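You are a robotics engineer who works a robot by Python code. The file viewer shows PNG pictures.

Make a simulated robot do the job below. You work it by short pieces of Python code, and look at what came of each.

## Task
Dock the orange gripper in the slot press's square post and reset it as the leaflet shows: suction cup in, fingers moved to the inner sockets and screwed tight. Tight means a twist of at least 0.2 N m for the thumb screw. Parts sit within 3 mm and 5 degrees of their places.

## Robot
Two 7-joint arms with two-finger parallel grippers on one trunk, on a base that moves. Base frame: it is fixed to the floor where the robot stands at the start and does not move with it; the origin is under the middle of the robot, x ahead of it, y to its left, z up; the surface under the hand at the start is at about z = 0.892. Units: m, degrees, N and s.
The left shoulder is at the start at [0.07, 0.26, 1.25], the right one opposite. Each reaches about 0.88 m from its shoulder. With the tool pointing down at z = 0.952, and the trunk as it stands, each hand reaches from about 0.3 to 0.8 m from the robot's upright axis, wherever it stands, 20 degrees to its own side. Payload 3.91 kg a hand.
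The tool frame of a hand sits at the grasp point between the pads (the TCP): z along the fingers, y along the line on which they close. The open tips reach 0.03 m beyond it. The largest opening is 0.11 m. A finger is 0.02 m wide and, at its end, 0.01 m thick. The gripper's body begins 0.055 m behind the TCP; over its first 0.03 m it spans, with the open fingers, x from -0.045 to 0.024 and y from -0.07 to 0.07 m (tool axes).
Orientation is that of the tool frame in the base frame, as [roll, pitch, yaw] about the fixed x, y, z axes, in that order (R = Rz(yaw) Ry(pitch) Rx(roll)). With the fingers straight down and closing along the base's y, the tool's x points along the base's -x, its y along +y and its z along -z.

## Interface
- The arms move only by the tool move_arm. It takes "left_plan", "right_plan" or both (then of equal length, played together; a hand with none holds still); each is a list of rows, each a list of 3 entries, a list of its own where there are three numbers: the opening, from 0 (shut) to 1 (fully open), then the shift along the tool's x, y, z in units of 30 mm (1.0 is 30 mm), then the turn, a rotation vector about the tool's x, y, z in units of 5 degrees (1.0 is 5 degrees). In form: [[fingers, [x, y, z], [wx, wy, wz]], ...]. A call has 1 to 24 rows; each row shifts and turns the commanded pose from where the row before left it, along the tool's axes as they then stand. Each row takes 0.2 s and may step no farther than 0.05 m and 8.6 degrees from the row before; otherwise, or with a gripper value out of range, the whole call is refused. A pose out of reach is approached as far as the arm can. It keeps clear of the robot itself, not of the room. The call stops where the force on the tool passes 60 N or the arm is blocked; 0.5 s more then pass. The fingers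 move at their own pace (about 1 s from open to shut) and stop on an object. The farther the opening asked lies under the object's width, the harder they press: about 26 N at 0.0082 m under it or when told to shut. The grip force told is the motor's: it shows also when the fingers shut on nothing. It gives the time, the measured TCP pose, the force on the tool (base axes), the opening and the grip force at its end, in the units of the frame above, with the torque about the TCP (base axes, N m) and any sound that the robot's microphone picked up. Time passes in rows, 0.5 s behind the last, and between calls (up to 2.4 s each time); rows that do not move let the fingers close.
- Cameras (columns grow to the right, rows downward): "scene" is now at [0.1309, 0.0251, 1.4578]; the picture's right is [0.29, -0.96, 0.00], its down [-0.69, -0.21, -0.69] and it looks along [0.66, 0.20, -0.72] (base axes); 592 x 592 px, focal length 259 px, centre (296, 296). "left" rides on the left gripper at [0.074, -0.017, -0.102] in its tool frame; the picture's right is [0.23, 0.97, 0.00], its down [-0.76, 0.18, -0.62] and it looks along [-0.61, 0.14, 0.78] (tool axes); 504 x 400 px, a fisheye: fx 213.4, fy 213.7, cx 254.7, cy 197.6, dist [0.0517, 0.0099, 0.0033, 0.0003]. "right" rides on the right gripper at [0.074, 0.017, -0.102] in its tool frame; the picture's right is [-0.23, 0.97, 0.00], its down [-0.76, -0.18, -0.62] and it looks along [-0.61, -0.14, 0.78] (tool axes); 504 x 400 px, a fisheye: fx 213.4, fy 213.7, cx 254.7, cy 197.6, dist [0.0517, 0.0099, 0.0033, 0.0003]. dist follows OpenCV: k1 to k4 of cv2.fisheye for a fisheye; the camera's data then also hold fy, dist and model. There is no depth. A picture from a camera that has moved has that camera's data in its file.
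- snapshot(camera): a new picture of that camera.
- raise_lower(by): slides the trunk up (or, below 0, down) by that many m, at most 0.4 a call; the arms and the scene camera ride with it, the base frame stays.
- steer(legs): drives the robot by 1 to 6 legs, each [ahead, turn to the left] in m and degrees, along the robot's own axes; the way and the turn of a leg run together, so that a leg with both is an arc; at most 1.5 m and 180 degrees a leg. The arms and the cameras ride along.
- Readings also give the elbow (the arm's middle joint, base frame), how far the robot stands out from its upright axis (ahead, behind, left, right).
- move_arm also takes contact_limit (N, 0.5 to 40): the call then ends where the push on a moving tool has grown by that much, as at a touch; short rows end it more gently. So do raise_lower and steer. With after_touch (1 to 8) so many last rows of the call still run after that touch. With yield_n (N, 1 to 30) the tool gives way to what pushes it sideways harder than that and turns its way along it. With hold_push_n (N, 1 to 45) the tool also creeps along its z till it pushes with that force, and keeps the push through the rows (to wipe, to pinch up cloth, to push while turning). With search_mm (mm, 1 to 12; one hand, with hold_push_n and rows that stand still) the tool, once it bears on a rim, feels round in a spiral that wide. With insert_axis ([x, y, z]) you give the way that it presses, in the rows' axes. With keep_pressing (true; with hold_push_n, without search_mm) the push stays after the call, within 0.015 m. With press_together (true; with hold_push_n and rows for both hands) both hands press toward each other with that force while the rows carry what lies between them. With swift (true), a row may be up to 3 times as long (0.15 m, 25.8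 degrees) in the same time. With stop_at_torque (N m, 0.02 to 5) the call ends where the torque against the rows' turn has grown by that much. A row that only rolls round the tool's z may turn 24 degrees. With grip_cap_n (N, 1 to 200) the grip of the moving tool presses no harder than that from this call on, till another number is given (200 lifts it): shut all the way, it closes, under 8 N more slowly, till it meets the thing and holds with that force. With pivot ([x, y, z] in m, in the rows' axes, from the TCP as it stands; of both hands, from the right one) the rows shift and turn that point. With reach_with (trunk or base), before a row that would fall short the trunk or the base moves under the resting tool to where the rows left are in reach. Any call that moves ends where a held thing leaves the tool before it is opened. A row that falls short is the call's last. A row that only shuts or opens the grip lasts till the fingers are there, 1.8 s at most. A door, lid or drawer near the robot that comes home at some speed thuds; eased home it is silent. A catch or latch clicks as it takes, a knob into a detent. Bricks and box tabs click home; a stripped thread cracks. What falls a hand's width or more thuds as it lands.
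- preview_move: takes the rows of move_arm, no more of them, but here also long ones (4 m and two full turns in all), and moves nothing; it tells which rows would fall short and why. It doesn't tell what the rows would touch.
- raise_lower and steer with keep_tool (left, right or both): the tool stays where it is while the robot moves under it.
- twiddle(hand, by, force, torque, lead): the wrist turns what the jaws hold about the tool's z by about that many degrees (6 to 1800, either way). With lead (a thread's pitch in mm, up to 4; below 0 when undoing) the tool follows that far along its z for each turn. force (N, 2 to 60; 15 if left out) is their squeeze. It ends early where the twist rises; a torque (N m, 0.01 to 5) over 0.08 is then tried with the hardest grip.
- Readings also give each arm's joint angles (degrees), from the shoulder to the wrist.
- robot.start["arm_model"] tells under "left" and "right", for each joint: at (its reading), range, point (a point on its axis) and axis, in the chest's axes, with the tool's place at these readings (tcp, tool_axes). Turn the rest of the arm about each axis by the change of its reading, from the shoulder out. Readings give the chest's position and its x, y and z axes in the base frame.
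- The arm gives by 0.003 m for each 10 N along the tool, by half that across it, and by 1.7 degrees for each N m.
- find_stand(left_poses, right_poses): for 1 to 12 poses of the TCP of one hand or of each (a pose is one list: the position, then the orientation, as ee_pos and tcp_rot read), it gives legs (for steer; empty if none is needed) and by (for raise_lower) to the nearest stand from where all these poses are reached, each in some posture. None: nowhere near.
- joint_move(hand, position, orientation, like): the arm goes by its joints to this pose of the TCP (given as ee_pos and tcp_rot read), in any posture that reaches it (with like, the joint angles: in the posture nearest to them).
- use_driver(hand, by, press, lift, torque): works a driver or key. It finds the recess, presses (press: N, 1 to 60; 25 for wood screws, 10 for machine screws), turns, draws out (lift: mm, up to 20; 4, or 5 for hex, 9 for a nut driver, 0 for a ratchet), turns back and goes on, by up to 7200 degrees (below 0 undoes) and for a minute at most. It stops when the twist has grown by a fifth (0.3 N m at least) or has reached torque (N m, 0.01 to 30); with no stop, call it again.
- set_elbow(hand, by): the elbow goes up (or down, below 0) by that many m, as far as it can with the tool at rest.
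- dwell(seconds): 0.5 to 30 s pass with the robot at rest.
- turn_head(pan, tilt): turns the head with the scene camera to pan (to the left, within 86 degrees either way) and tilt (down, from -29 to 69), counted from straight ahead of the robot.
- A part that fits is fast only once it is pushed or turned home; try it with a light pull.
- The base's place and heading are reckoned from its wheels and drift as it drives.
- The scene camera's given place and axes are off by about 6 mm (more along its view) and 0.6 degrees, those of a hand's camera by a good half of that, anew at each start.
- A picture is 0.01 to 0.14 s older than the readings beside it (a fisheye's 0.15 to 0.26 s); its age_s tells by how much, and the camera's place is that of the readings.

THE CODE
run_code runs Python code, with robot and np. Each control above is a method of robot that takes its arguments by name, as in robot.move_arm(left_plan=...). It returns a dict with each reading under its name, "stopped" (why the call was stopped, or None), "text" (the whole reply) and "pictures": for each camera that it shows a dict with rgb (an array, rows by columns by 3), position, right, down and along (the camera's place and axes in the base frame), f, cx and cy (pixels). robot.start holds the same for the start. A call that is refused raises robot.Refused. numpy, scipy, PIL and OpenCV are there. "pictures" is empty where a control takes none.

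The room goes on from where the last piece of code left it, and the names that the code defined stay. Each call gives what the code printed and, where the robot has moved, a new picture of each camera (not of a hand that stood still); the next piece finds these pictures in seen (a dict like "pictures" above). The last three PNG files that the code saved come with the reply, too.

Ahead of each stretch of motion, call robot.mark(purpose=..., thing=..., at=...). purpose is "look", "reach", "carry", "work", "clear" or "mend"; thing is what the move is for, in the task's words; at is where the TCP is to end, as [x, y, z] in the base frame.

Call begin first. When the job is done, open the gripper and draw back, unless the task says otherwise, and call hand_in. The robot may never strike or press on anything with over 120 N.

Request:
begin()

```text
The code runs in /workdir/runs/start0.
t: 0.0
left_ee_pos: [0.4531, 0.4095, 1.208]
left_tcp_rot: [180.0, 0.0, -180.0]
left_wrist_force: [0.2, -0.5, -0.2]
left_ft_torque: [-0.02, -0.01, -0.02]
left_width: 0.1098
left_gripper_force: 0.1
left_joint angles: [-22.5, 142.5, 23.3, 109.8, -61.1, 40.2, 142.3]
left_elbow: [0.2134, 0.4823, 1.5236]
right_ee_pos: [0.4549, -0.0416, 1.1817]
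right_tcp_rot: [180.0, 0.0, 179.9]
right_wrist_force: [0.0, 0.0, 0.0]
right_ft_torque: [0.02, -0.01, 0.01]
right_width: 0.1097
right_gripper_force: 0.0
right_joint angles: [128.3, 6.8, -104.4, 103.4, -71.3, 34.7, -172.5]
right_elbow: [0.372, -0.2746, 1.4768]
trunk travel left (down, up): [-0.76, 0.18]
robot x, y, heading: [0.0059, -0.0019, 0.2]
stands out: [0.508, 0.284, 0.563, 0.339]
chest position: [-0.0004, -0.0, 1.251]
chest axes: [[1.0, 0.0, -0.0002], [0.0, 1.0, -0.0002], [0.0002, 0.0002, 1.0]]
head pan, tilt: [17.1, 46.1]
at 0 s; pictures: scene, right, left
```

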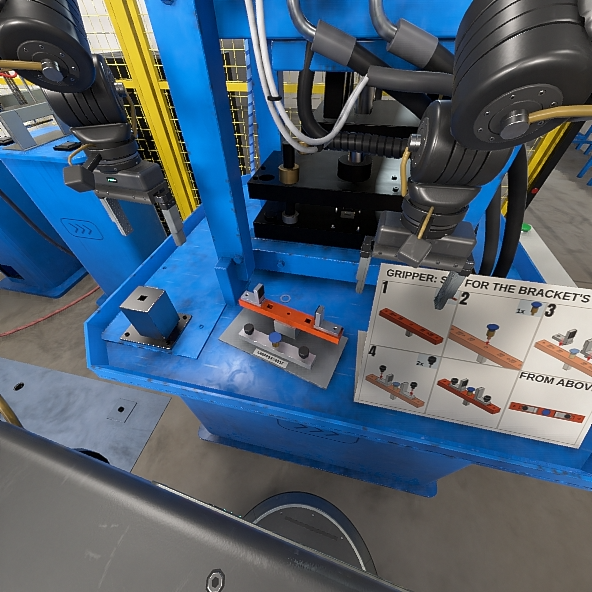

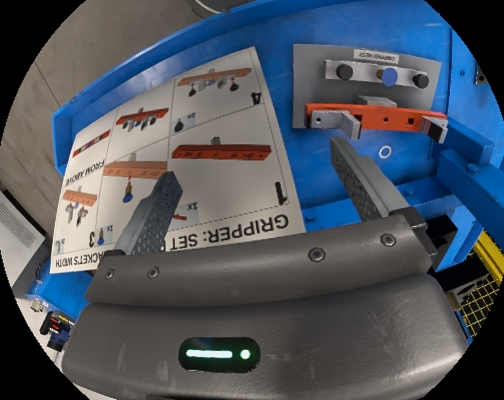

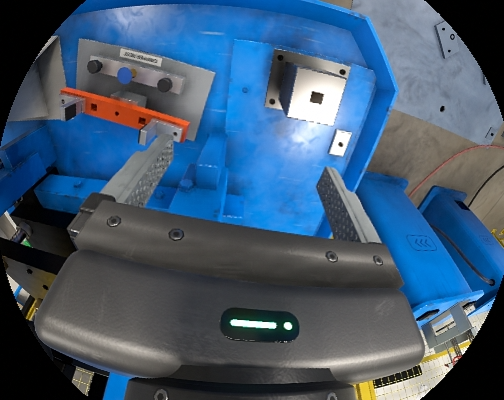

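```python
from PIL import Image
import cv2, json
print(robot.start.keys())
P=robot.start['pictures']
for k,v in P.items():
    print(k,{a:(b if a!='rgb' else b.shape) for a,b in v.items()})
def crop(pic,box,s,name,rot=0):
    im=Image.fromarray(pic['rgb']).crop(box)
    im=im.resize((int(im.width*s),int(im.height*s)),Image.LANCZOS)
    if rot: im=im.rotate(rot,expand=True)
    im.save(name)
crop(P['scene'],(345,255,592,455),5,'a.png')
crop(P['scene'],(90,260,360,400),5,'b.png')
crop(P['right'],(40,30,320,290),4.5,'c.png',180)
print(robot.start['arm_model'])
print([m for m in dir(robot) if not m.startswith('_')])
```

```text
dict_keys(['stopped', 'text', 't', 'left_ee_pos', 'left_tcp_rot', 'left_wrist_force', 'left_ft_torque', 'left_width', 'left_gripper_force', 'left_joint angles', 'left_elbow', 'right_ee_pos', 'right_tcp_rot', 'right_wrist_force', 'right_ft_torque', 'right_width', 'right_gripper_force', 'right_joint angles', 'right_elbow', 'trunk travel left (down, up)', 'robot x, y, heading', 'stands out', 'chest position', 'chest axes', 'head pan, tilt', 'pictures', 'arm_model'])
scene {'position': array([0.1309, 0.0251, 1.4578]), 'right': array([ 2.947e-01, -9.556e-01,  1.000e-04]), 'down': array([-0.6884, -0.2124, -0.6936]), 'along': array([ 0.6628,  0.2043, -0.7204]), 'f': 259.0, 'cx': 296.0, 'cy': 296.0, 'age_s': 0.043, 'rgb': (592, 592, 3)}
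right {'position': array([ 0.3815, -0.0237,  1.2823]), 'right': array([ 2.273e-01,  9.738e-01, -5.000e-04]), 'down': array([ 0.7626, -0.1778,  0.622 ]), 'along': array([ 0.6057, -0.1418, -0.783 ]), 'f': 213.4, 'cx': 254.7, 'cy': 197.6, 'fy': 213.7, 'dist': array([0.0517, 0.0099, 0.0033, 0.0003]), 'model': 'fisheye', 'age_s': 0.223, 'rgb': (400, 504, 3)}
left {'position': array([0.3804, 0.3931, 1.3104]), 'right': array([-2.270e-01,  9.739e-01, -3.000e-04]), 'down': array([0.7607, 0.1776, 0.6244]), 'along': array([ 0.6081,  0.1415, -0.7811]), 'f': 213.4, 'cx': 254.7, 'cy': 197.6, 'fy': 213.7, 'dist': array([0.0517, 0.0099, 0.0033, 0.0003]), 'model': 'fisheye', 'age_s': 0.205, 'rgb': (400, 504, 3)}
{'left': {'at': [-22.5, 142.46, 23.32, 109.81, -61.1, 40.2, 142.3], 'range': [[-66.0, 170.0], [-23.0, 147.0], [-147.0, 147.0], [2.0, 144.0], [-84.0, 84.0], [-115.0, 115.0], [-172.0, 172.0]], 'point': [[0.0698, 0.1876, 0.0001], [0.0698, 0.2599, 0.0001], [0.1042, 0.3291, 0.0833], [0.2138, 0.4807, 0.2734], [0.414, 0.3788, 0.2078], [0.4536, 0.4094, 0.1486], [0.4537, 0.4094, 0.0936]], 'axis': [[0.0, -1.0, -0.0002], [0.9239, 0.0001, -0.3826], [-0.3034, -0.6092, -0.7327], [0.1517, 0.7282, -0.6683], [-0.6042, -0.4668, -0.6458], [-0.6115, 0.7912, 0.0002], [-0.0002, -0.0005, 1.0]], 'slides': [False, False, False, False, False, False, False], 'tcp': [0.4537, 0.4095, -0.0414], 'tool_axes': [[-1.0, 0.0001, -0.0002], [0.0001, 1.0, 0.0005], [0.0002, 0.0005, -1.0]]}, 'right': {'at': [128.26, 6.75, -104.41, 103.37, -71.28, 34.7, -172.46], 'range': [[-66.0, 170.0], [-23.0, 147.0], [-147.0, 147.0], [2.0, 144.0], [-84.0, 84.0], [-115.0, 115.0], [-172.0, 172.0]], 'point': [[0.0698, -0.188, 0.0001], [0.0698, -0.2604, 0.0], [0.1583, -0.2737, 0.0699], [0.3724, -0.2751, 0.2289], [0.4108, -0.0482, 0.1854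], [0.4546, -0.0424, 0.1217], [0.4546, -0.0424, 0.0667]], 'axis': [[0.0, -1.0, -0.0002], [0.6193, 0.0001, -0.7851], [0.7797, -0.1177, 0.615], [-0.5769, 0.2469, 0.7786], [0.8149, 0.1079, 0.5695], [-0.1314, 0.9913, 0.0003], [0.0002, 0.0004, -1.0]], 'slides': [False, False, False, False, False, False, False], 'tcp': [0.4546, -0.0423, -0.0683], 'tool_axes': [[-1.0, -0.0002, -0.0002], [-0.0002, 1.0, 0.0004], [0.0002, 0.0004, -1.0]]}}
['Refused', 'start']
at 0 s; pictures: a.png, b.png, c.png
```

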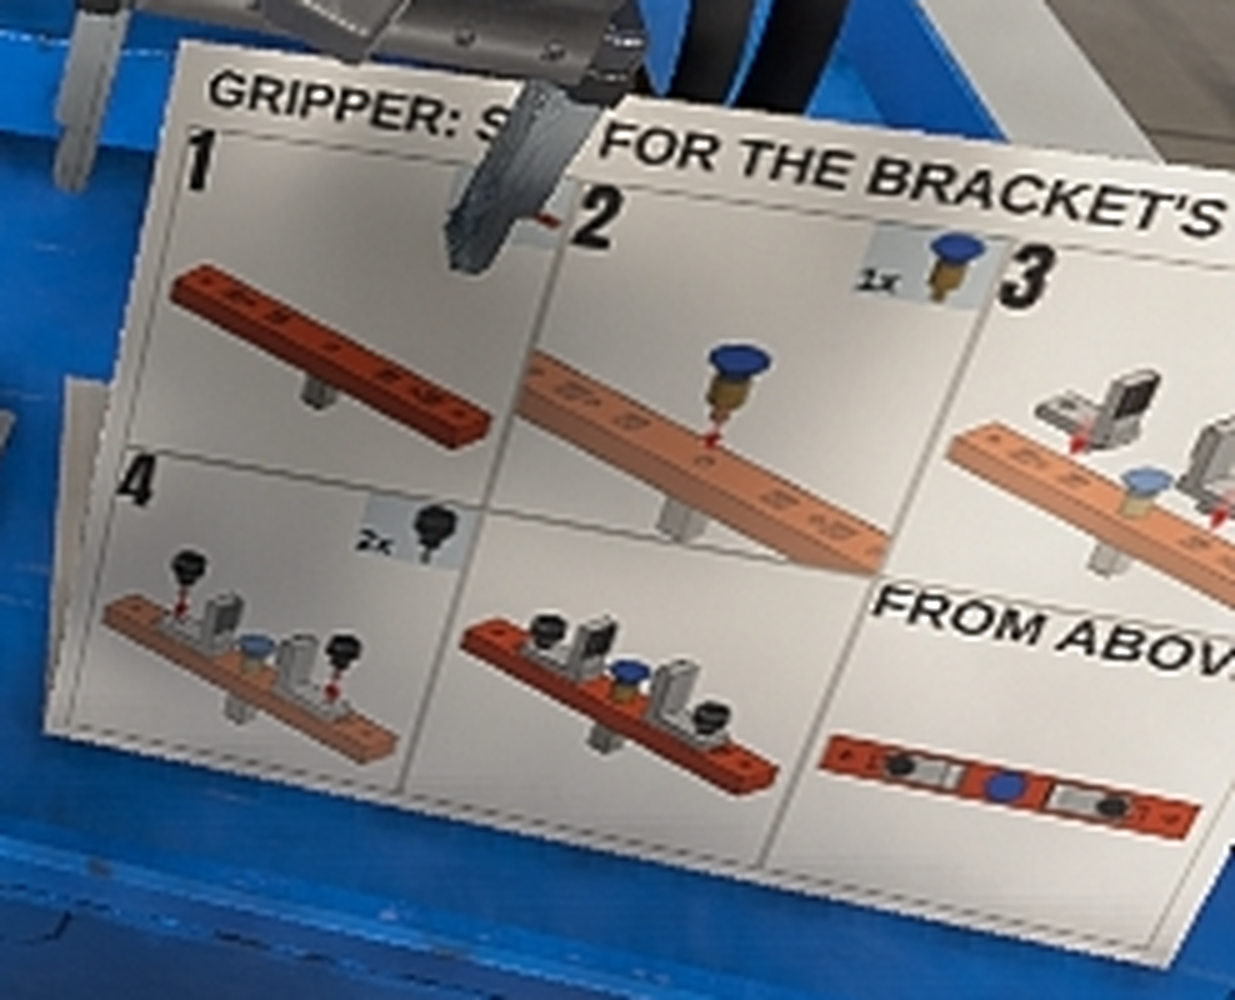

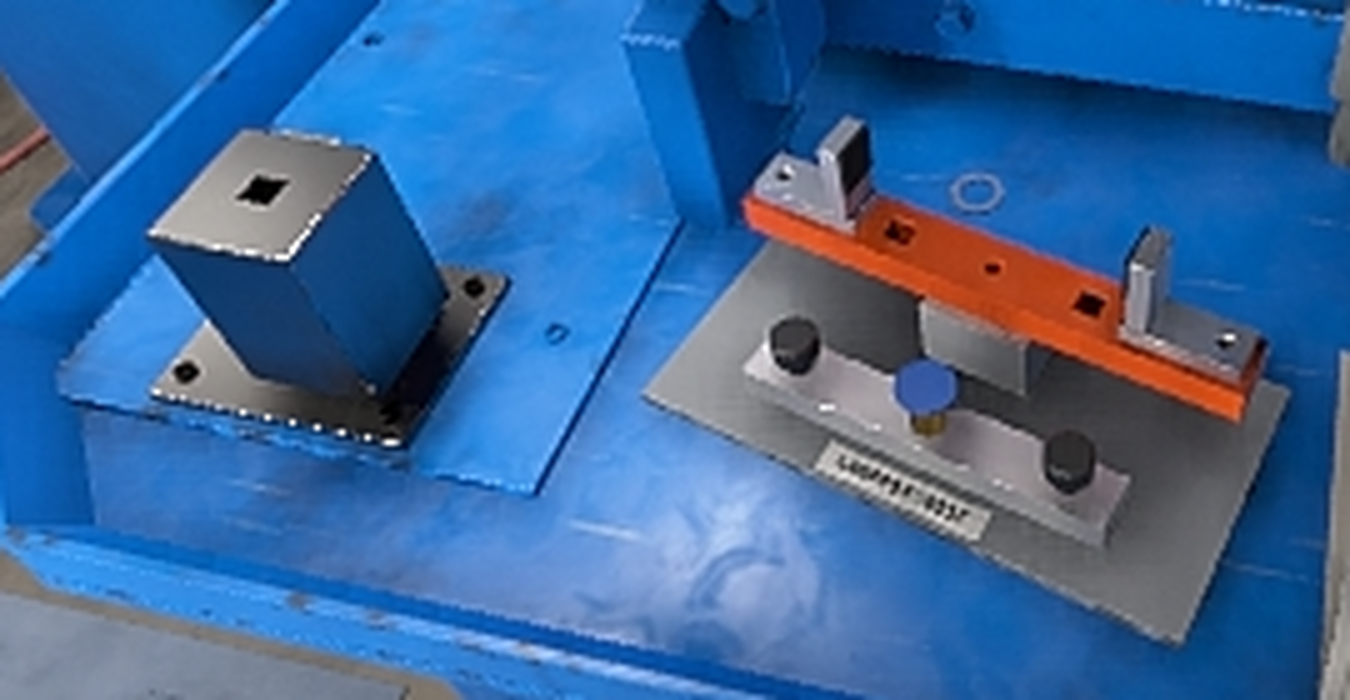

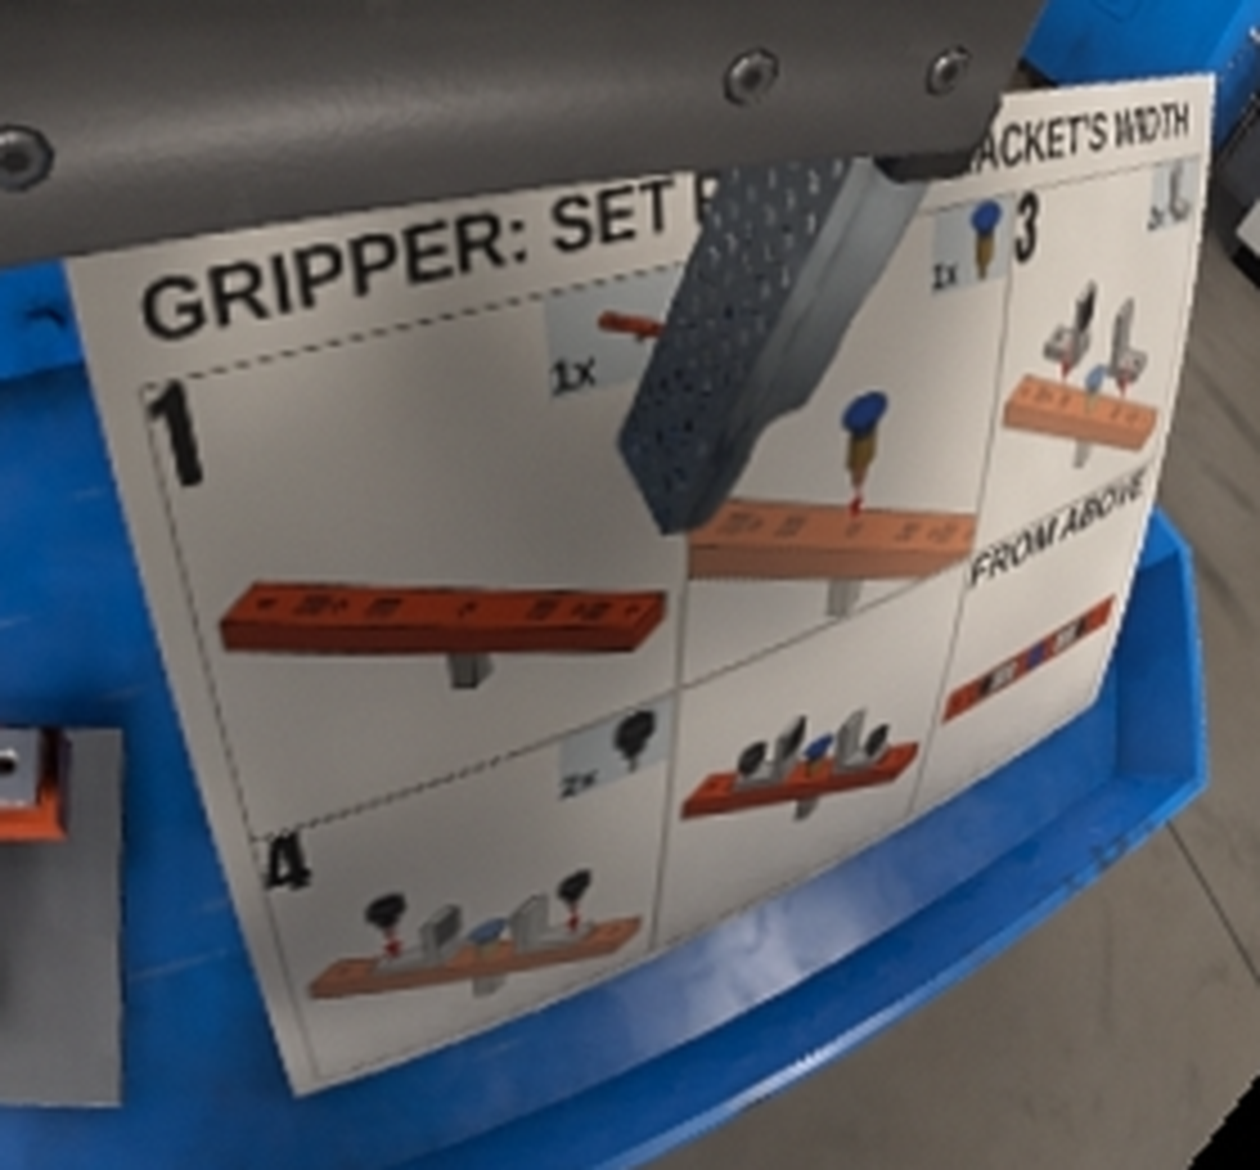

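```python
from scipy.spatial.transform import Rotation as Rot
def ray(pic,u,v):
    fx=pic['f']; fy=pic.get('fy',fx)
    x=(u-pic['cx'])/fx; y=(v-pic['cy'])/fy
    if pic.get('model')=='fisheye':
        k=pic['dist']; td=np.hypot(x,y); t=td
        for _ in range(20):
            g=t*(1+k[0]*t**2+k[1]*t**4+k[2]*t**6+k[3]*t**8)-td
            dg=1+3*k[0]*t**2+5*k[1]*t**4+7*k[2]*t**6+9*k[3]*t**8
            t-=g/dg
        s=np.sin(t)/td if td>1e-9 else 1
        d=np.array([x*s,y*s,np.cos(t)])
    else:
        d=np.array([x,y,1.]); d/=np.linalg.norm(d)
    w=d[0]*pic['right']+d[1]*pic['down']+d[2]*pic['along']
    return np.array(pic['position']),w/np.linalg.norm(w)
def proj(pic,p):
    p=np.asarray(p,float); q=p-pic['position']
    x=q@pic['right']; y=q@pic['down']; z=q@pic['along']
    fx=pic['f']; fy=pic.get('fy',fx)
    if pic.get('model')=='fisheye':
        k=pic['dist']; r=np.hypot(x,y)+1e-12; t=np.arctan2(r,z)
        td=t*(1+k[0]*t**2+k[1]*t**4+k[2]*t**6+k[3]*t**8)
        return np.stack([pic['cx']+fx*td*x/r,pic['cy']+fy*td*y/r],-1)
    return np.stack([pic['cx']+fx*x/z,pic['cy']+fy*y/z],-1)
def onz(pic,u,v,z):
    o,d=ray(pic,u,v); return o+d*(z-o[2])/d[2]
def tri(obs):
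    A=np.zeros((3,3));b=np.zeros(3)
    for pic,u,v in obs:
        o,d=ray(pic,u,v); M=np.eye(3)-np.outer(d,d); A+=M;b+=M@o
    p=np.linalg.solve(A,b)
    return p,[np.round(proj(pic,p)-[u,v],1) for pic,u,v in obs]
from PIL import ImageDraw
def gcrop(pic,box,s,name,step=10,pts=None):
    # pixel centre (u,v) is at ((u-x0+.5)*s,(v-y0+.5)*s)
    im=Image.fromarray(np.clip(pic['rgb'],0,255).astype(np.uint8)).crop(box)
    im=im.resize((int(im.width*s),int(im.height*s)),Image.BICUBIC)
    d=ImageDraw.Draw(im)
    for u in range((box[0]//step+1)*step,box[2],step):
        X=(u-box[0]+.5)*s; d.line([X,0,X,8],fill=(255,255,0)); d.text((X-8,10),str(u),fill=(255,255,0))
        for v in range((box[1]//step+1)*step,box[3],step):
            Y=(v-box[1]+.5)*s; d.ellipse([X-1,Y-1,X+1,Y+1],fill=(255,255,0))
    for v in range((box[1]//step+1)*step,box[3],step):
        Y=(v-box[1]+.5)*s; d.line([0,Y,8,Y],fill=(255,255,0)); d.text((10,Y-5),str(v),fill=(255,255,0))
    if pts is not None:
        for p in pts:
            u,v=proj(pic,p); X=(u-box[0]+.5)*s;Y=(v-box[1]+.5)*s
            d.line([X-5,Y,X+5,Y],fill=(0,255,0)); d.line([X,Y-5,X,Y+5],fill=(0,255,0))
    im.save(name)
def snap(cam,n=6):
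    ps=[robot.snapshot(camera=cam)['pictures'][cam] for _ in range(n)]
    p=dict(ps[-1]); p['rgb']=np.mean([q['rgb'].astype(float) for q in ps],0).round().astype(np.uint8); return p
r=robot.snapshot(camera='scene'); print(r.keys()); print(r['text'])
S0=snap('scene');L0=snap('left');R0=snap('right')
gcrop(S0,(210,270,360,400),8,'a.png')
gcrop(L0,(50,30,220,160),7,'b.png')
gcrop(R0,(285,35,460,160),7,'c.png')
```

```text
dict_keys(['stopped', 'text', 'taken', 'pictures'])
taken
at 0 s; pictures: a.png, b.png, c.png
```

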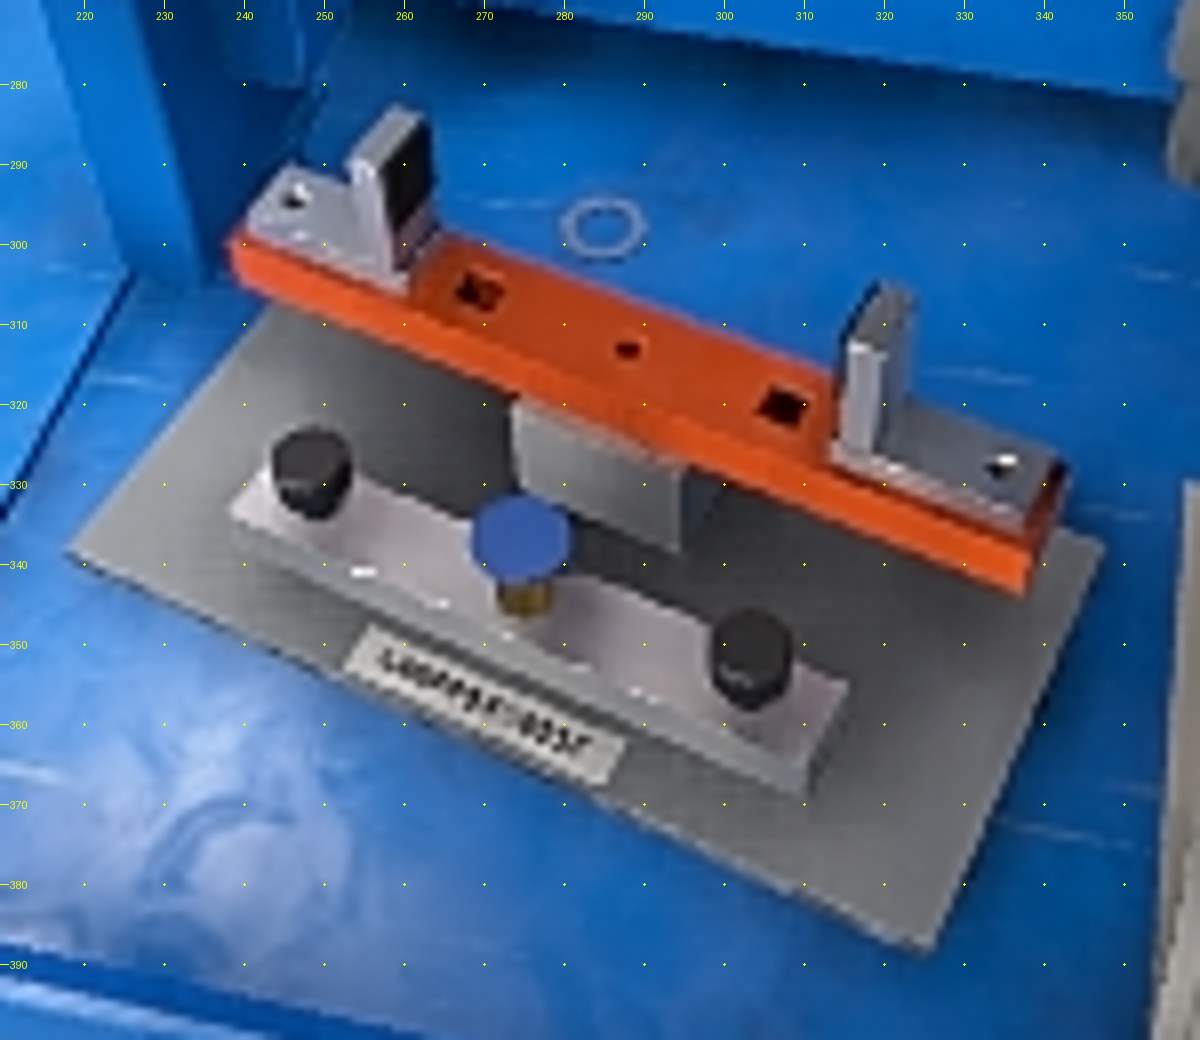

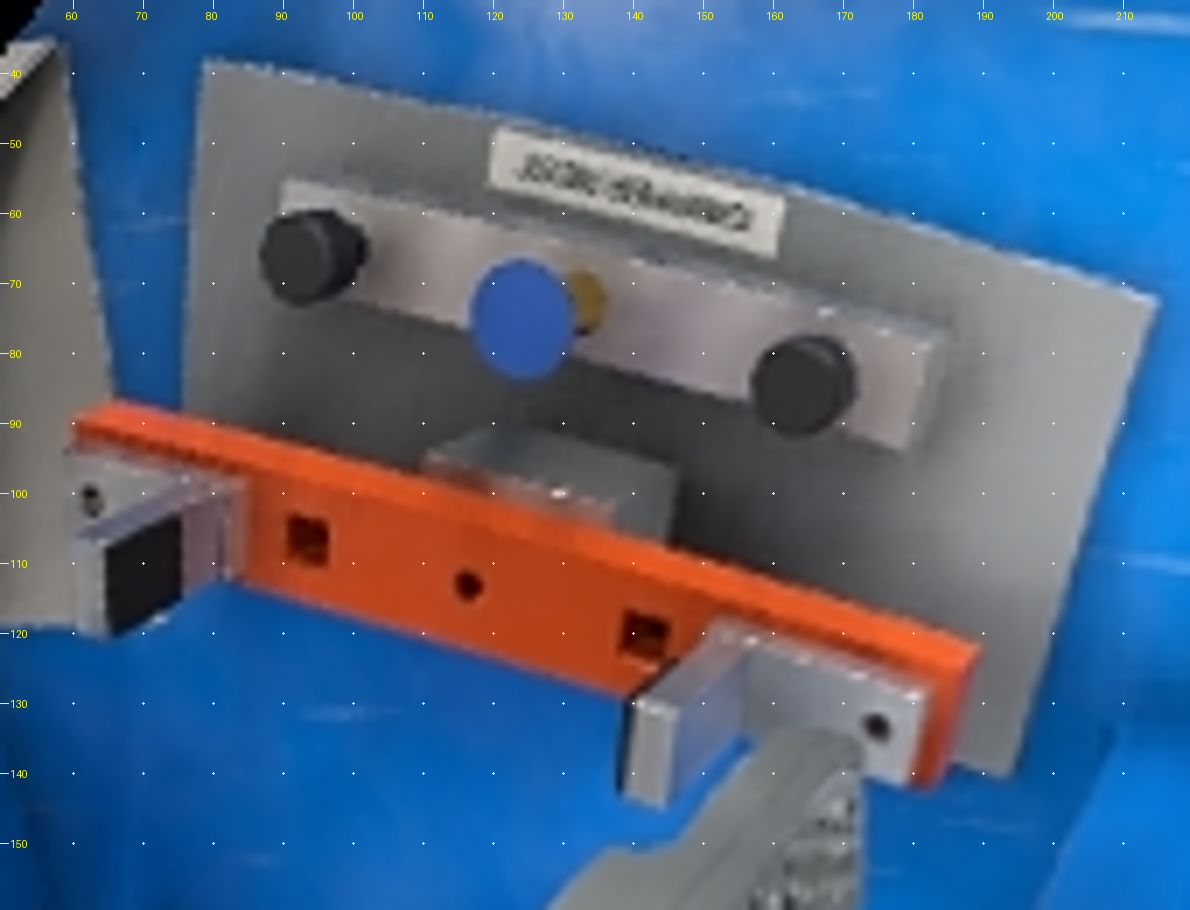

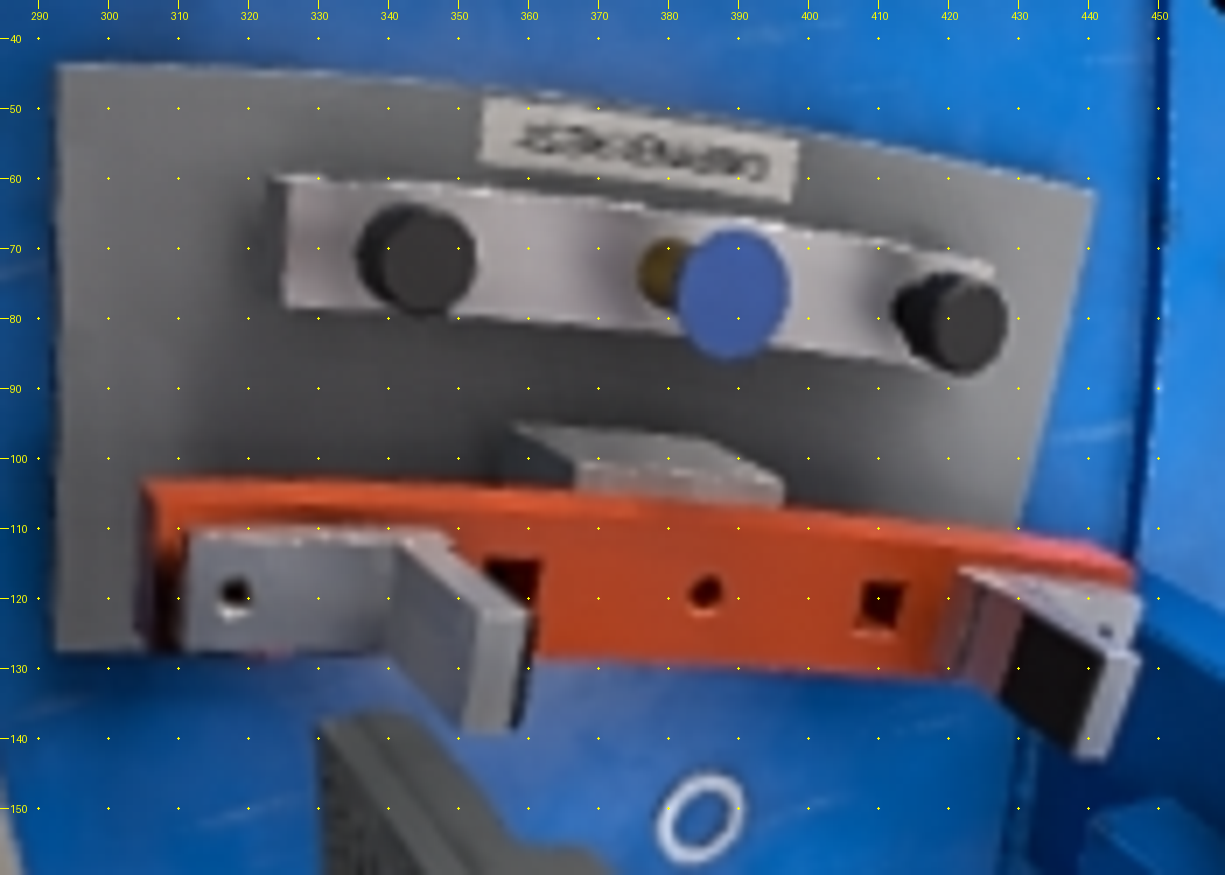

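```python
def px(box,s,X,Y): return (X/s+box[0]-.5, Y/s+box[1]-.5)
s_=lambda X,Y:(S0,)+px((210,270),8,X,Y)
l_=lambda X,Y:(L0,)+px((50,30),7,X,Y)
r_=lambda X,Y:(R0,)+px((285,35),7,X,Y)
F={'chole':[s_(628,349),l_(468,585),r_(706,592)],
'sockL':[s_(480,291),l_(645,635),r_(882,604)],
'sockR':[s_(782,407),l_(308,541)],
'fholeL':[s_(294,200),l_(877,726),r_(1105,630)],
'fholeR':[s_(1001,466),l_(92,499),r_(234,595)],
'cup':[s_(521,538),l_(523,319),r_(733,294)],
'scrL':[s_(312,457),l_(799,389),r_(962,325)],
'scrR':[s_(752,644),l_(296,259),r_(427,261)],
'plateNL':[s_(66,553),l_(1160,297),r_(1097,190)],
'plateNR':[s_(930,952),l_(203,58),r_(57,64)],
'barNL':[s_(226,243),l_(976,668)],
'barNR':[s_(1030,562),l_(72,433),r_(157,500)],
}
np.set_printoptions(precision=4,suppress=True)
for k,v in F.items():
    print(k,*tri(v))
    if len(v)==3: print('    LR',*tri(v[1:]))
gcrop(S0,(105,270,205,360),10,'a.png')
gcrop(L0,(255,40,365,135),10,'b.png')
```

```text
chole [0.5178 0.1675 0.9645] [array([-0.9,  1.3]), array([-0.9,  0.3]), array([0.1, 1.6])]
    LR [0.5167 0.1684 0.9626] [array([ 0.1, -0.5]), array([0.1, 0.5])]
sockL [0.5259 0.2197 0.9652] [array([-1. ,  1.3]), array([-1. ,  0.6]), array([0.1, 1.4])]
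    LR [0.5247 0.2208 0.9631] [array([ 0. , -0.3]), array([0. , 0.3])]
sockR [0.5123 0.1156 0.9631] [array([-0.6,  0.9]), array([-0.7,  1.2])]
fholeL [0.5357 0.2872 0.9762] [array([-1.1,  1.4]), array([-1. ,  0.3]), array([0.1, 1.8])]
    LR [0.5344 0.2886 0.9742] [array([ 0.1, -0.7]), array([0.1, 0.7])]
fholeR [0.4997 0.0477 0.9731] [array([-0.9,  1.8]), array([-1. ,  0.4]), array([0.5, 2.2])]
    LR [0.4985 0.048  0.9702] [array([ 0.1, -0.6]), array([0.1, 0.8])]
cup [0.4501 0.1788 0.9525] [array([-1.2,  1.1]), array([-1.1,  0.1]), array([-0.1,  1.8])]
    LR [0.4488 0.1802 0.9509] [array([ 0.1, -0.8]), array([0.1, 0.8])]
scrL [0.4624 0.2518 0.9463] [array([-1.1,  1.4]), array([-1.1,  0.1]), array([0.3, 1.9])]
    LR [0.461  0.2531 0.9439] [array([ 0.1, -0.8]), array([0.1, 0.8])]
scrR [0.4382 0.1052 0.947 ] [array([-1.4,  1.4]), array([-1.2, -0. ]), array([-0. ,  2.3])]
    LR [0.4367 0.1065 0.9448] [array([ 0., -1.]), array([0.2, 1.1])]
plateNL [0.4335 0.3309 0.9044] [array([-1.2,  0.7]), array([-1.1,  0.1]), array([-0.3,  1. ])]
    LR [0.4323 0.3326 0.9032] [array([ 0.1, -0.4]), array([0. , 0.4])]
plateNR [0.3864 0.0379 0.9019] [array([-1.2,  1.1]), array([-1.1, -0.5]), array([0.1, 2.4])]
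    LR [0.385  0.0388 0.8999] [array([-0. , -1.3]), array([0.3, 1.5])]
barNL [0.5246 0.3078 0.9622] [array([-0.8,  1. ]), array([-1.1,  1.6])]
barNR [0.4807 0.0343 0.9617] [array([-0.9,  0.6]), array([-0.5, -1.6]), array([-0.1,  3.2])]
    LR [0.48   0.0354 0.961 ] [array([ 0.1, -2.1]), array([0.5, 2.5])]
at 0 s; pictures: a.png, b.png
```

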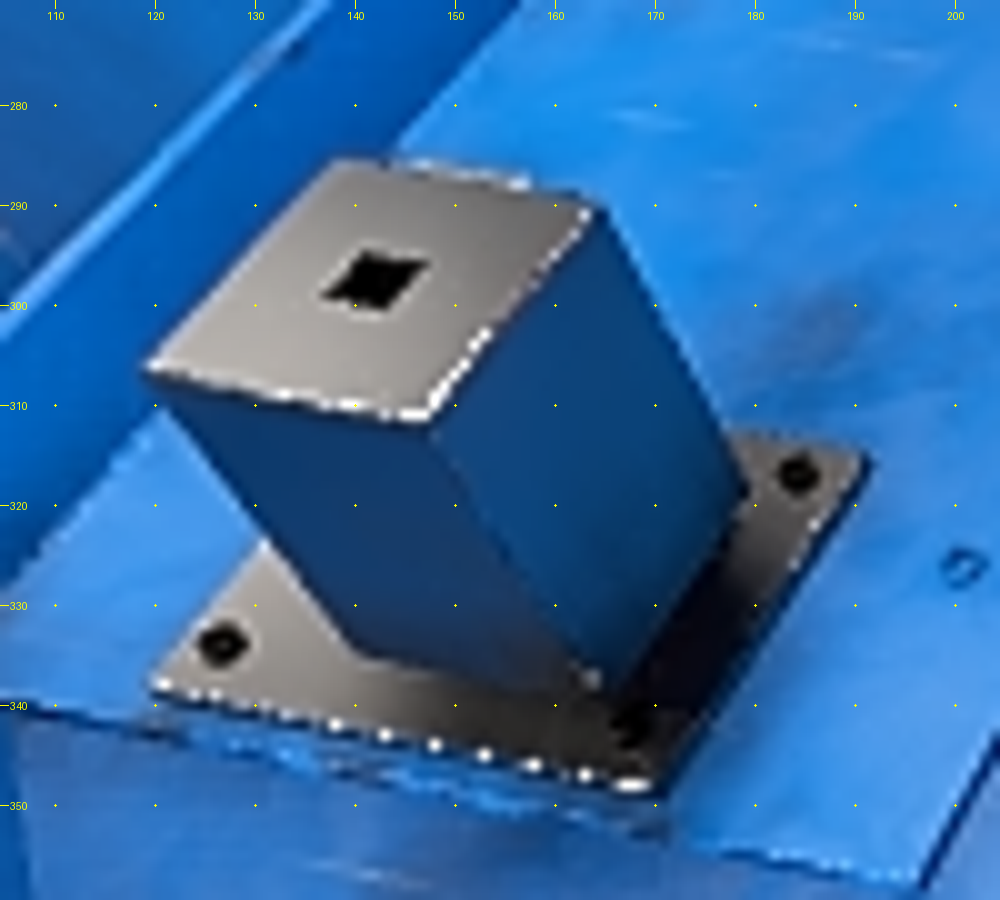

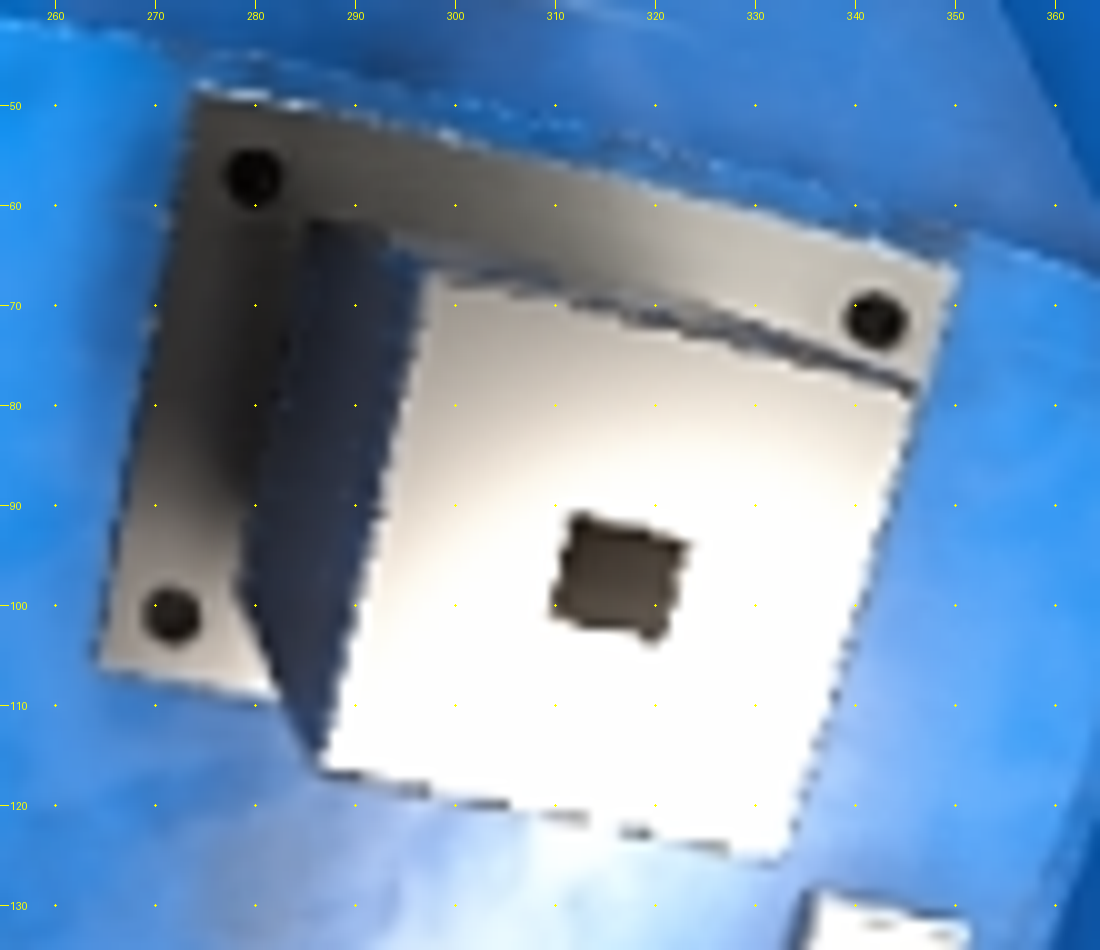

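```python
s2=lambda X,Y:(S0,)+px((105,270),10,X,Y)
l2=lambda X,Y:(L0,)+px((255,40),10,X,Y)
G={'hole':[s2(376,281),l2(619,578)],
'NL':[s2(140,370),l2(918,395)],
'NR':[s2(430,420),l2(425,275)],
'FR':[s2(602,200),l2(320,768)],
'FL':[s2(335,157),l2(783,864)],
'boltNL':[s2(224,643),l2(875,320)],
'boltNR':[s2(631,728),l2(254,177)],
'boltFR':[s2(797,473),l2(171,616)],
}
for k,v in G.items(): print(k,*tri(v))
F2={'fLtopNear':[s_(360,164),l_(660,705),r_(1122,652)],
'fLtopFar':[s_(408,108),l_(645,803),r_(1090,757)],
'fRtopNear':[s_(864,343),l_(90,542),r_(503,614)],
'fRtopFar':[s_(895,284),l_(90,634),r_(488,731)],
'washer':[s_(603,227),r_(700,818)],
'barFR':[s_(1068,458),r_(152,650)],
}
for k,v in F2.items():
    print(k,*tri(v))
    if len(v)==3: print('    LR',*tri(v[1:]))
Image.fromarray(S0['rgb']).resize((1184,1184),Image.BICUBIC).save('a.png')
Image.fromarray(L0['rgb']).resize((1260,1000),Image.BICUBIC).save('b.png')
crop(S0,(490,295,592,440),8,'c.png')
```

```text
hole [0.4187 0.4853 1.0256] [array([-0.3,  0.1]), array([-0.4,  0.3])]
NL [0.3814 0.5169 1.0248] [array([ 0.1, -0. ]), array([ 0.1, -0.1])]
NR [0.3888 0.4487 1.0222] [array([-0.6,  0.2]), array([-0.8,  0.5])]
FR [0.4567 0.4541 1.024 ] [array([-0.7,  0.4]), array([-1. ,  0.9])]
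FL [0.4501 0.5229 1.0257] [array([-0.3,  0.1]), array([-0.4,  0.3])]
boltNL [0.373  0.549  0.9187] [array([-0.5,  0.1]), array([-0.5,  0.3])]
boltNR [0.383  0.4367 0.9155] [array([-0.3,  0.2]), array([-0.4,  0.3])]
boltFR [0.4629 0.4423 0.9188] [array([-0.6,  0.4]), array([-0.7,  0.6])]
fLtopNear [0.5191 0.2503 1.0195] [array([-0.7,  1.4]), array([-0.9,  0.7]), array([0.3, 1.4])]
    LR [0.518  0.2511 1.0177] [array([ 0. , -0.3]), array([0. , 0.3])]
fLtopFar [0.5441 0.2457 1.0207] [array([-0.9,  1.5]), array([-1.1,  1.2]), array([0.1, 1.2])]
    LR [0.5429 0.2467 1.0188] [array([-0. ,  0.1]), array([-0. , -0.1])]
fRtopNear [0.4949 0.0904 1.0184] [array([-1.2,  1.9]), array([-1.2,  0.6]), array([0.2, 2.4])]
    LR [0.4935 0.0913 1.0159] [array([ 0.1, -0.6]), array([0.1, 0.7])]
fRtopFar [0.5181 0.0867 1.0199] [array([-0.9,  1.7]), array([-0.9,  0.6]), array([0.2, 2. ])]
    LR [0.517  0.0873 1.0177] [array([ 0.1, -0.5]), array([0.1, 0.6])]
washer [0.6121 0.2058 0.9125] [array([0.4, 1.1]), array([1.1, 1.1])]
barFR [0.4998 0.0268 0.9898] [array([0.7, 0.6]), array([1.2, 0.4])]
at 0 s; pictures: a.png, b.png, c.png
```

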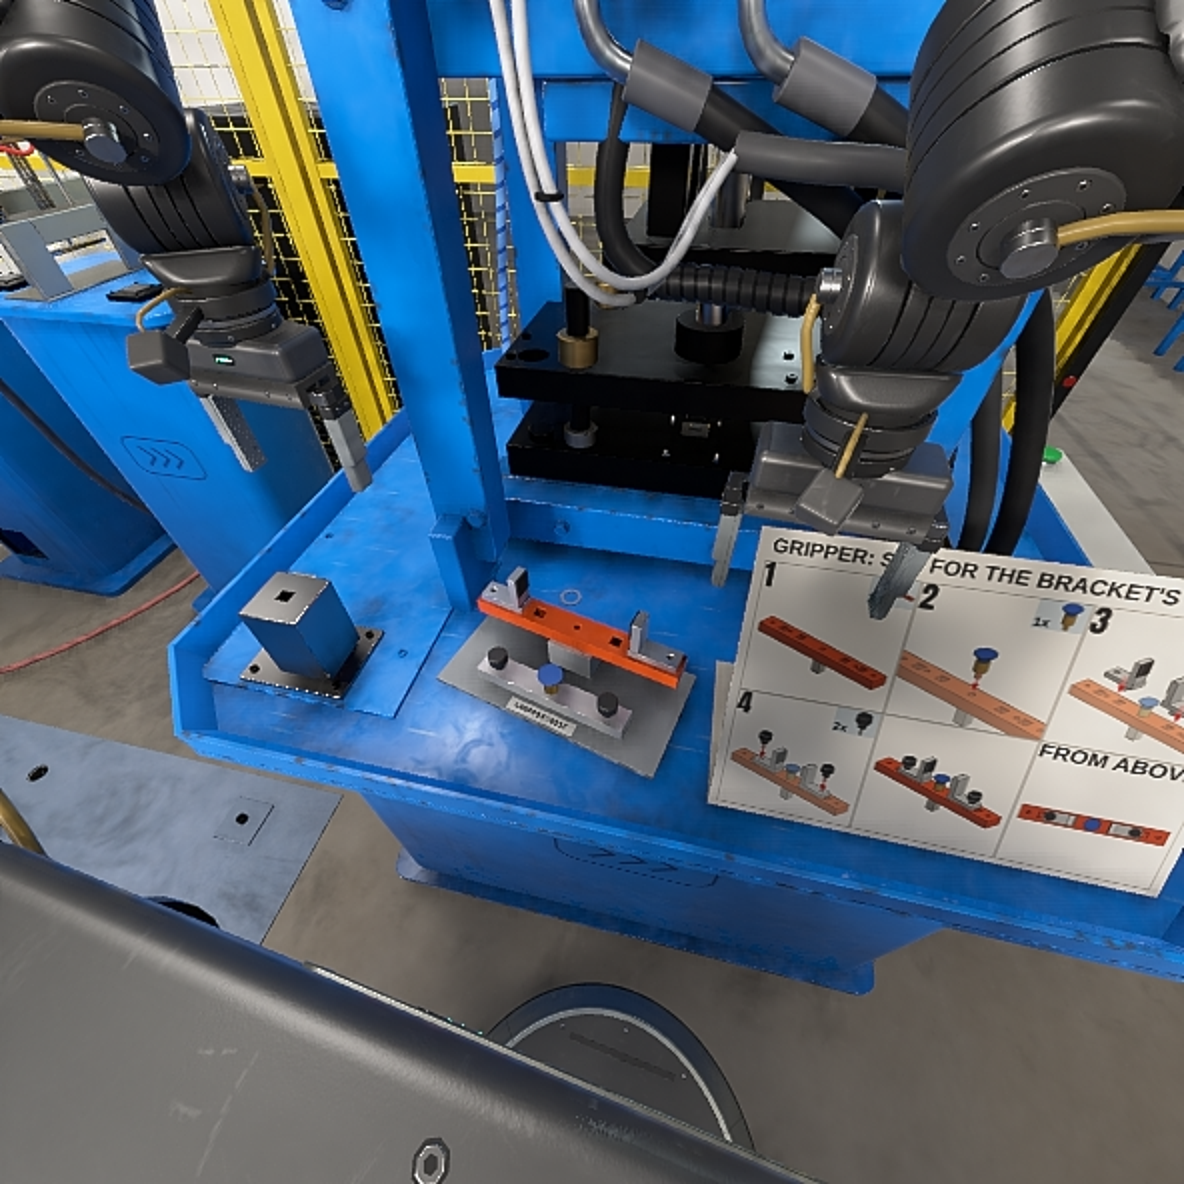

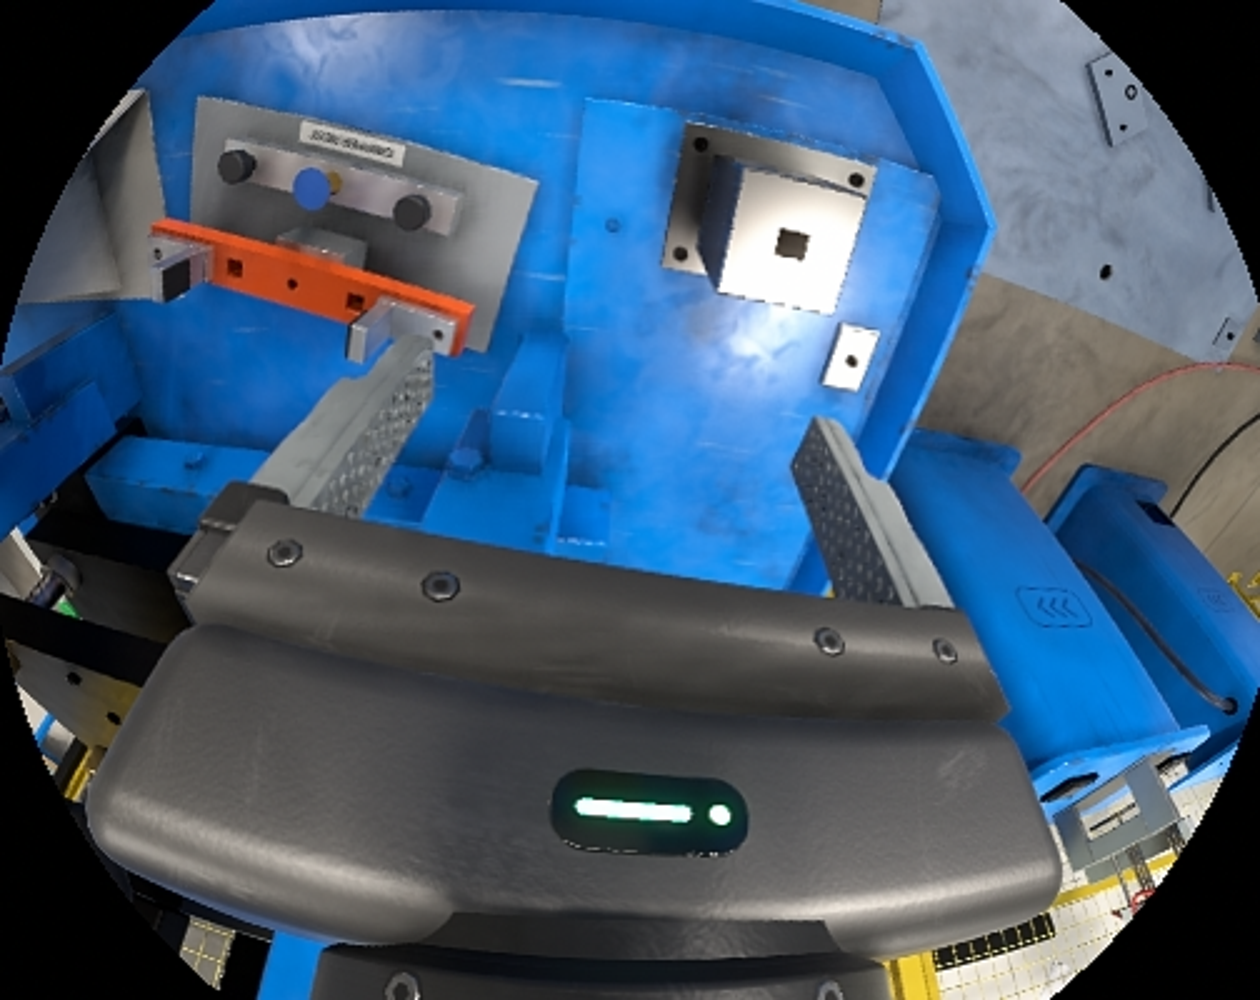

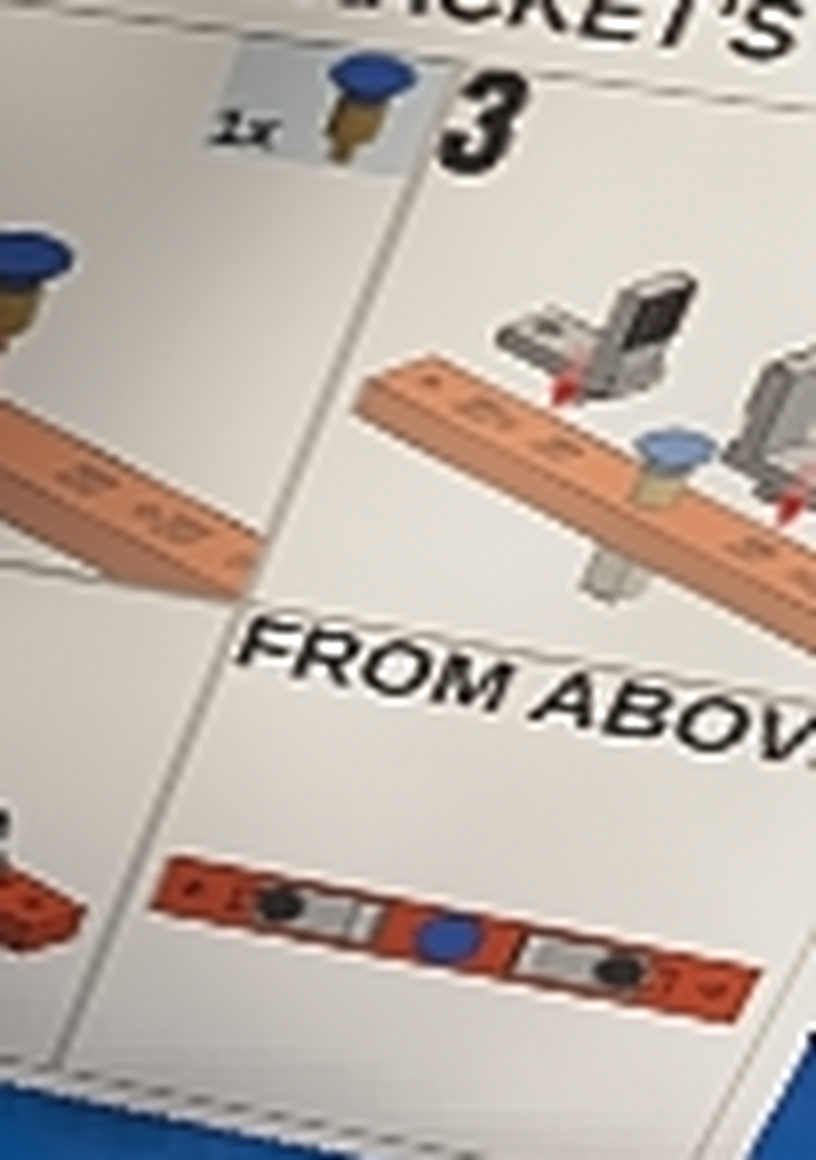

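```python
print('block base',onz(S0,232,303,0.895),onz(L0,542/2.5,337/2.5,0.895))
print('block top',tri([(S0,222.5,268,),(L0,518/2.5,413/2.5)]))
print('col base',onz(S0,252,275,0.895))
print('beam bolt',tri([(S0,281,263.5),(L0,400/2.5,487/2.5)]))
print('clamp',onz(L0,851/2.5,358/2.5,0.92))
for z in (1.1,1.2,1.3,1.35): print('hose at z',z,onz(S0,310,150,z))
ST={'r':robot.start}
def Rm(rpy): return Rot.from_euler('xyz',rpy,degrees=True).as_matrix()
def Rdown(yaw): return Rot.from_euler('z',yaw,degrees=True).as_matrix()@np.diag([-1.,1,-1])
def cur(h='left'):
    r=ST['r']; return np.array(r[h+'_ee_pos'],float),Rm(r[h+'_tcp_rot'])
def yaw_of(R): return np.degrees(np.arctan2(-R[1,0],-R[0,0]))
def rows_from(poses,p0,R0):
    rows=[];p,R=p0,R0
    for q,Q,o in poses:
        d=R.T@(q-p)/0.03; w=Rot.from_matrix(R.T@Q).as_rotvec(degrees=True)/5
        rows.append([float(o),[float(x) for x in d],[float(x) for x in w]]); p,R=q,Q
    return rows
def ease(n,a=0.25):
    t=np.linspace(0,1,1001); v=np.minimum(1,np.minimum(t,1-t)/a); v=np.sin(v*np.pi/2)**1.0+0.03
    s=np.cumsum(v); s=(s-s[0])/(s[-1]-s[0]); return np.interp(np.arange(1,n+1)/n,t,s)
def poly(pts,rad):
    pts=[np.array(p,float) for p in pts]; out=[pts[0]]
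    for i in range(1,len(pts)-1):
        a,b,c=pts[i-1],pts[i],pts[i+1]; r=rad[i-1] if hasattr(rad,'__len__') else rad
        la,lc=np.linalg.norm(a-b),np.linalg.norm(c-b)
        ra=min(r,la*(0.5 if i>1 else 0.95)); rc=min(r,lc*(0.5 if i<len(pts)-2 else 0.95))
        A=b+(a-b)/la*ra; C=b+(c-b)/lc*rc
        for t in np.linspace(0,1,20): out.append((1-t)**2*A+2*t*(1-t)*b+t*t*C)
    out.append(pts[-1]); out=np.array(out)
    s=np.r_[0,np.cumsum(np.linalg.norm(np.diff(out,axis=0),axis=1))]
    return out,s
def path(wps,R1,o0,o1=None,n=None,rad=0.03,rot=(0,1),op=(0,1),step=0.028,start=None,a=0.25):
    p0,R0=start if start is not None else cur()
    if R1 is None: R1=R0
    if o1 is None: o1=o0
    pts,s=poly([p0]+list(wps),rad); L=max(s[-1],1e-9)
    rv=Rot.from_matrix(R1@R0.T).as_rotvec(); ang=np.degrees(np.linalg.norm(rv))
    if n is None: n=int(min(24,max(3,np.ceil(L/step)+1,np.ceil(ang/6.7/(rot[1]-rot[0])))))
    poses=[]
    for u in ease(n,a):
        q=np.array([np.interp(u*L,s,pts[:,k]) for k in range(3)])
        ur=np.clip((u-rot[0])/(rot[1]-rot[0]),0,1); uo=np.clip((u-op[0])/(op[1]-op[0]),0,1)
        poses.append((q,Rot.from_rotvec(rv*ur).as_matrix()@R0,o0+(o1-o0)*uo))
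    return rows_from(poses,p0,R0)
def show(r):
    ST['r']=r
    skip=('right_','trunk','robot x','stands','chest','head','left_elbow')
    print('\n'.join(l for l in r['text'].split('\n') if not l.startswith(skip))); print('stopped:',r['stopped'])
    return r
def mv(rows,**k): return show(robot.move_arm(left_plan=rows,**k))
W=lambda w:w/0.11
rows=path([(0.47,0.25,1.15),(0.517,0.168,1.075)],Rdown(-98.7),1,W(0.06),rad=0.08)
print(len(rows)); print(robot.preview_move(left_plan=rows)['text'])
def pose6(p,yaw): return list(p)+list(Rot.from_matrix(Rdown(yaw)).as_euler('xyz',degrees=True))
print(robot.find_stand(left_poses=[pose6((0.517,0.168,0.98),-98.7),pose6((0.419,0.485,1.06),-85),pose6((0.419,0.485,1.12),-85),pose6((0.437,0.106,0.96),-85),pose6((0.437,0.106,0.96),0),pose6((0.41,0.58,1.1),5),pose6((0.41,0.58,1.1),-85)])['text'])
```

```text
block base [0.5659 0.3561 0.895 ] [0.5595 0.354  0.895 ]
block top (array([0.5599, 0.3567, 1.0281]), [array([-1.1,  1.5]), array([-1.5,  2.6])])
col base [0.6974 0.3504 0.895 ]
beam bolt (array([0.6989, 0.2495, 0.9603]), [array([-0.6,  1.5]), array([-0.8,  2. ])])
clamp [0.5052 0.6028 0.92  ]
hose at z 1.1 [1.2896 0.321  1.1   ]
hose at z 1.2 [0.9658 0.2383 1.2   ]
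hose at z 1.3 [0.6419 0.1556 1.3   ]
hose at z 1.35 [0.48   0.1142 1.35  ]
15
left hand would fall short: row 10, 11, 12, 13, 14 (row 10: joint 2, 5 at its end (1 is at the shoulder); short by 0.004 m and 1.0 degrees; another posture of the arm reaches the last pose; with reach_with the robot looks for a place from which the rows are in reach)
legs: [[-0.075, 0.0]]
by: 0.0
at 0 s; pictures: scene
```

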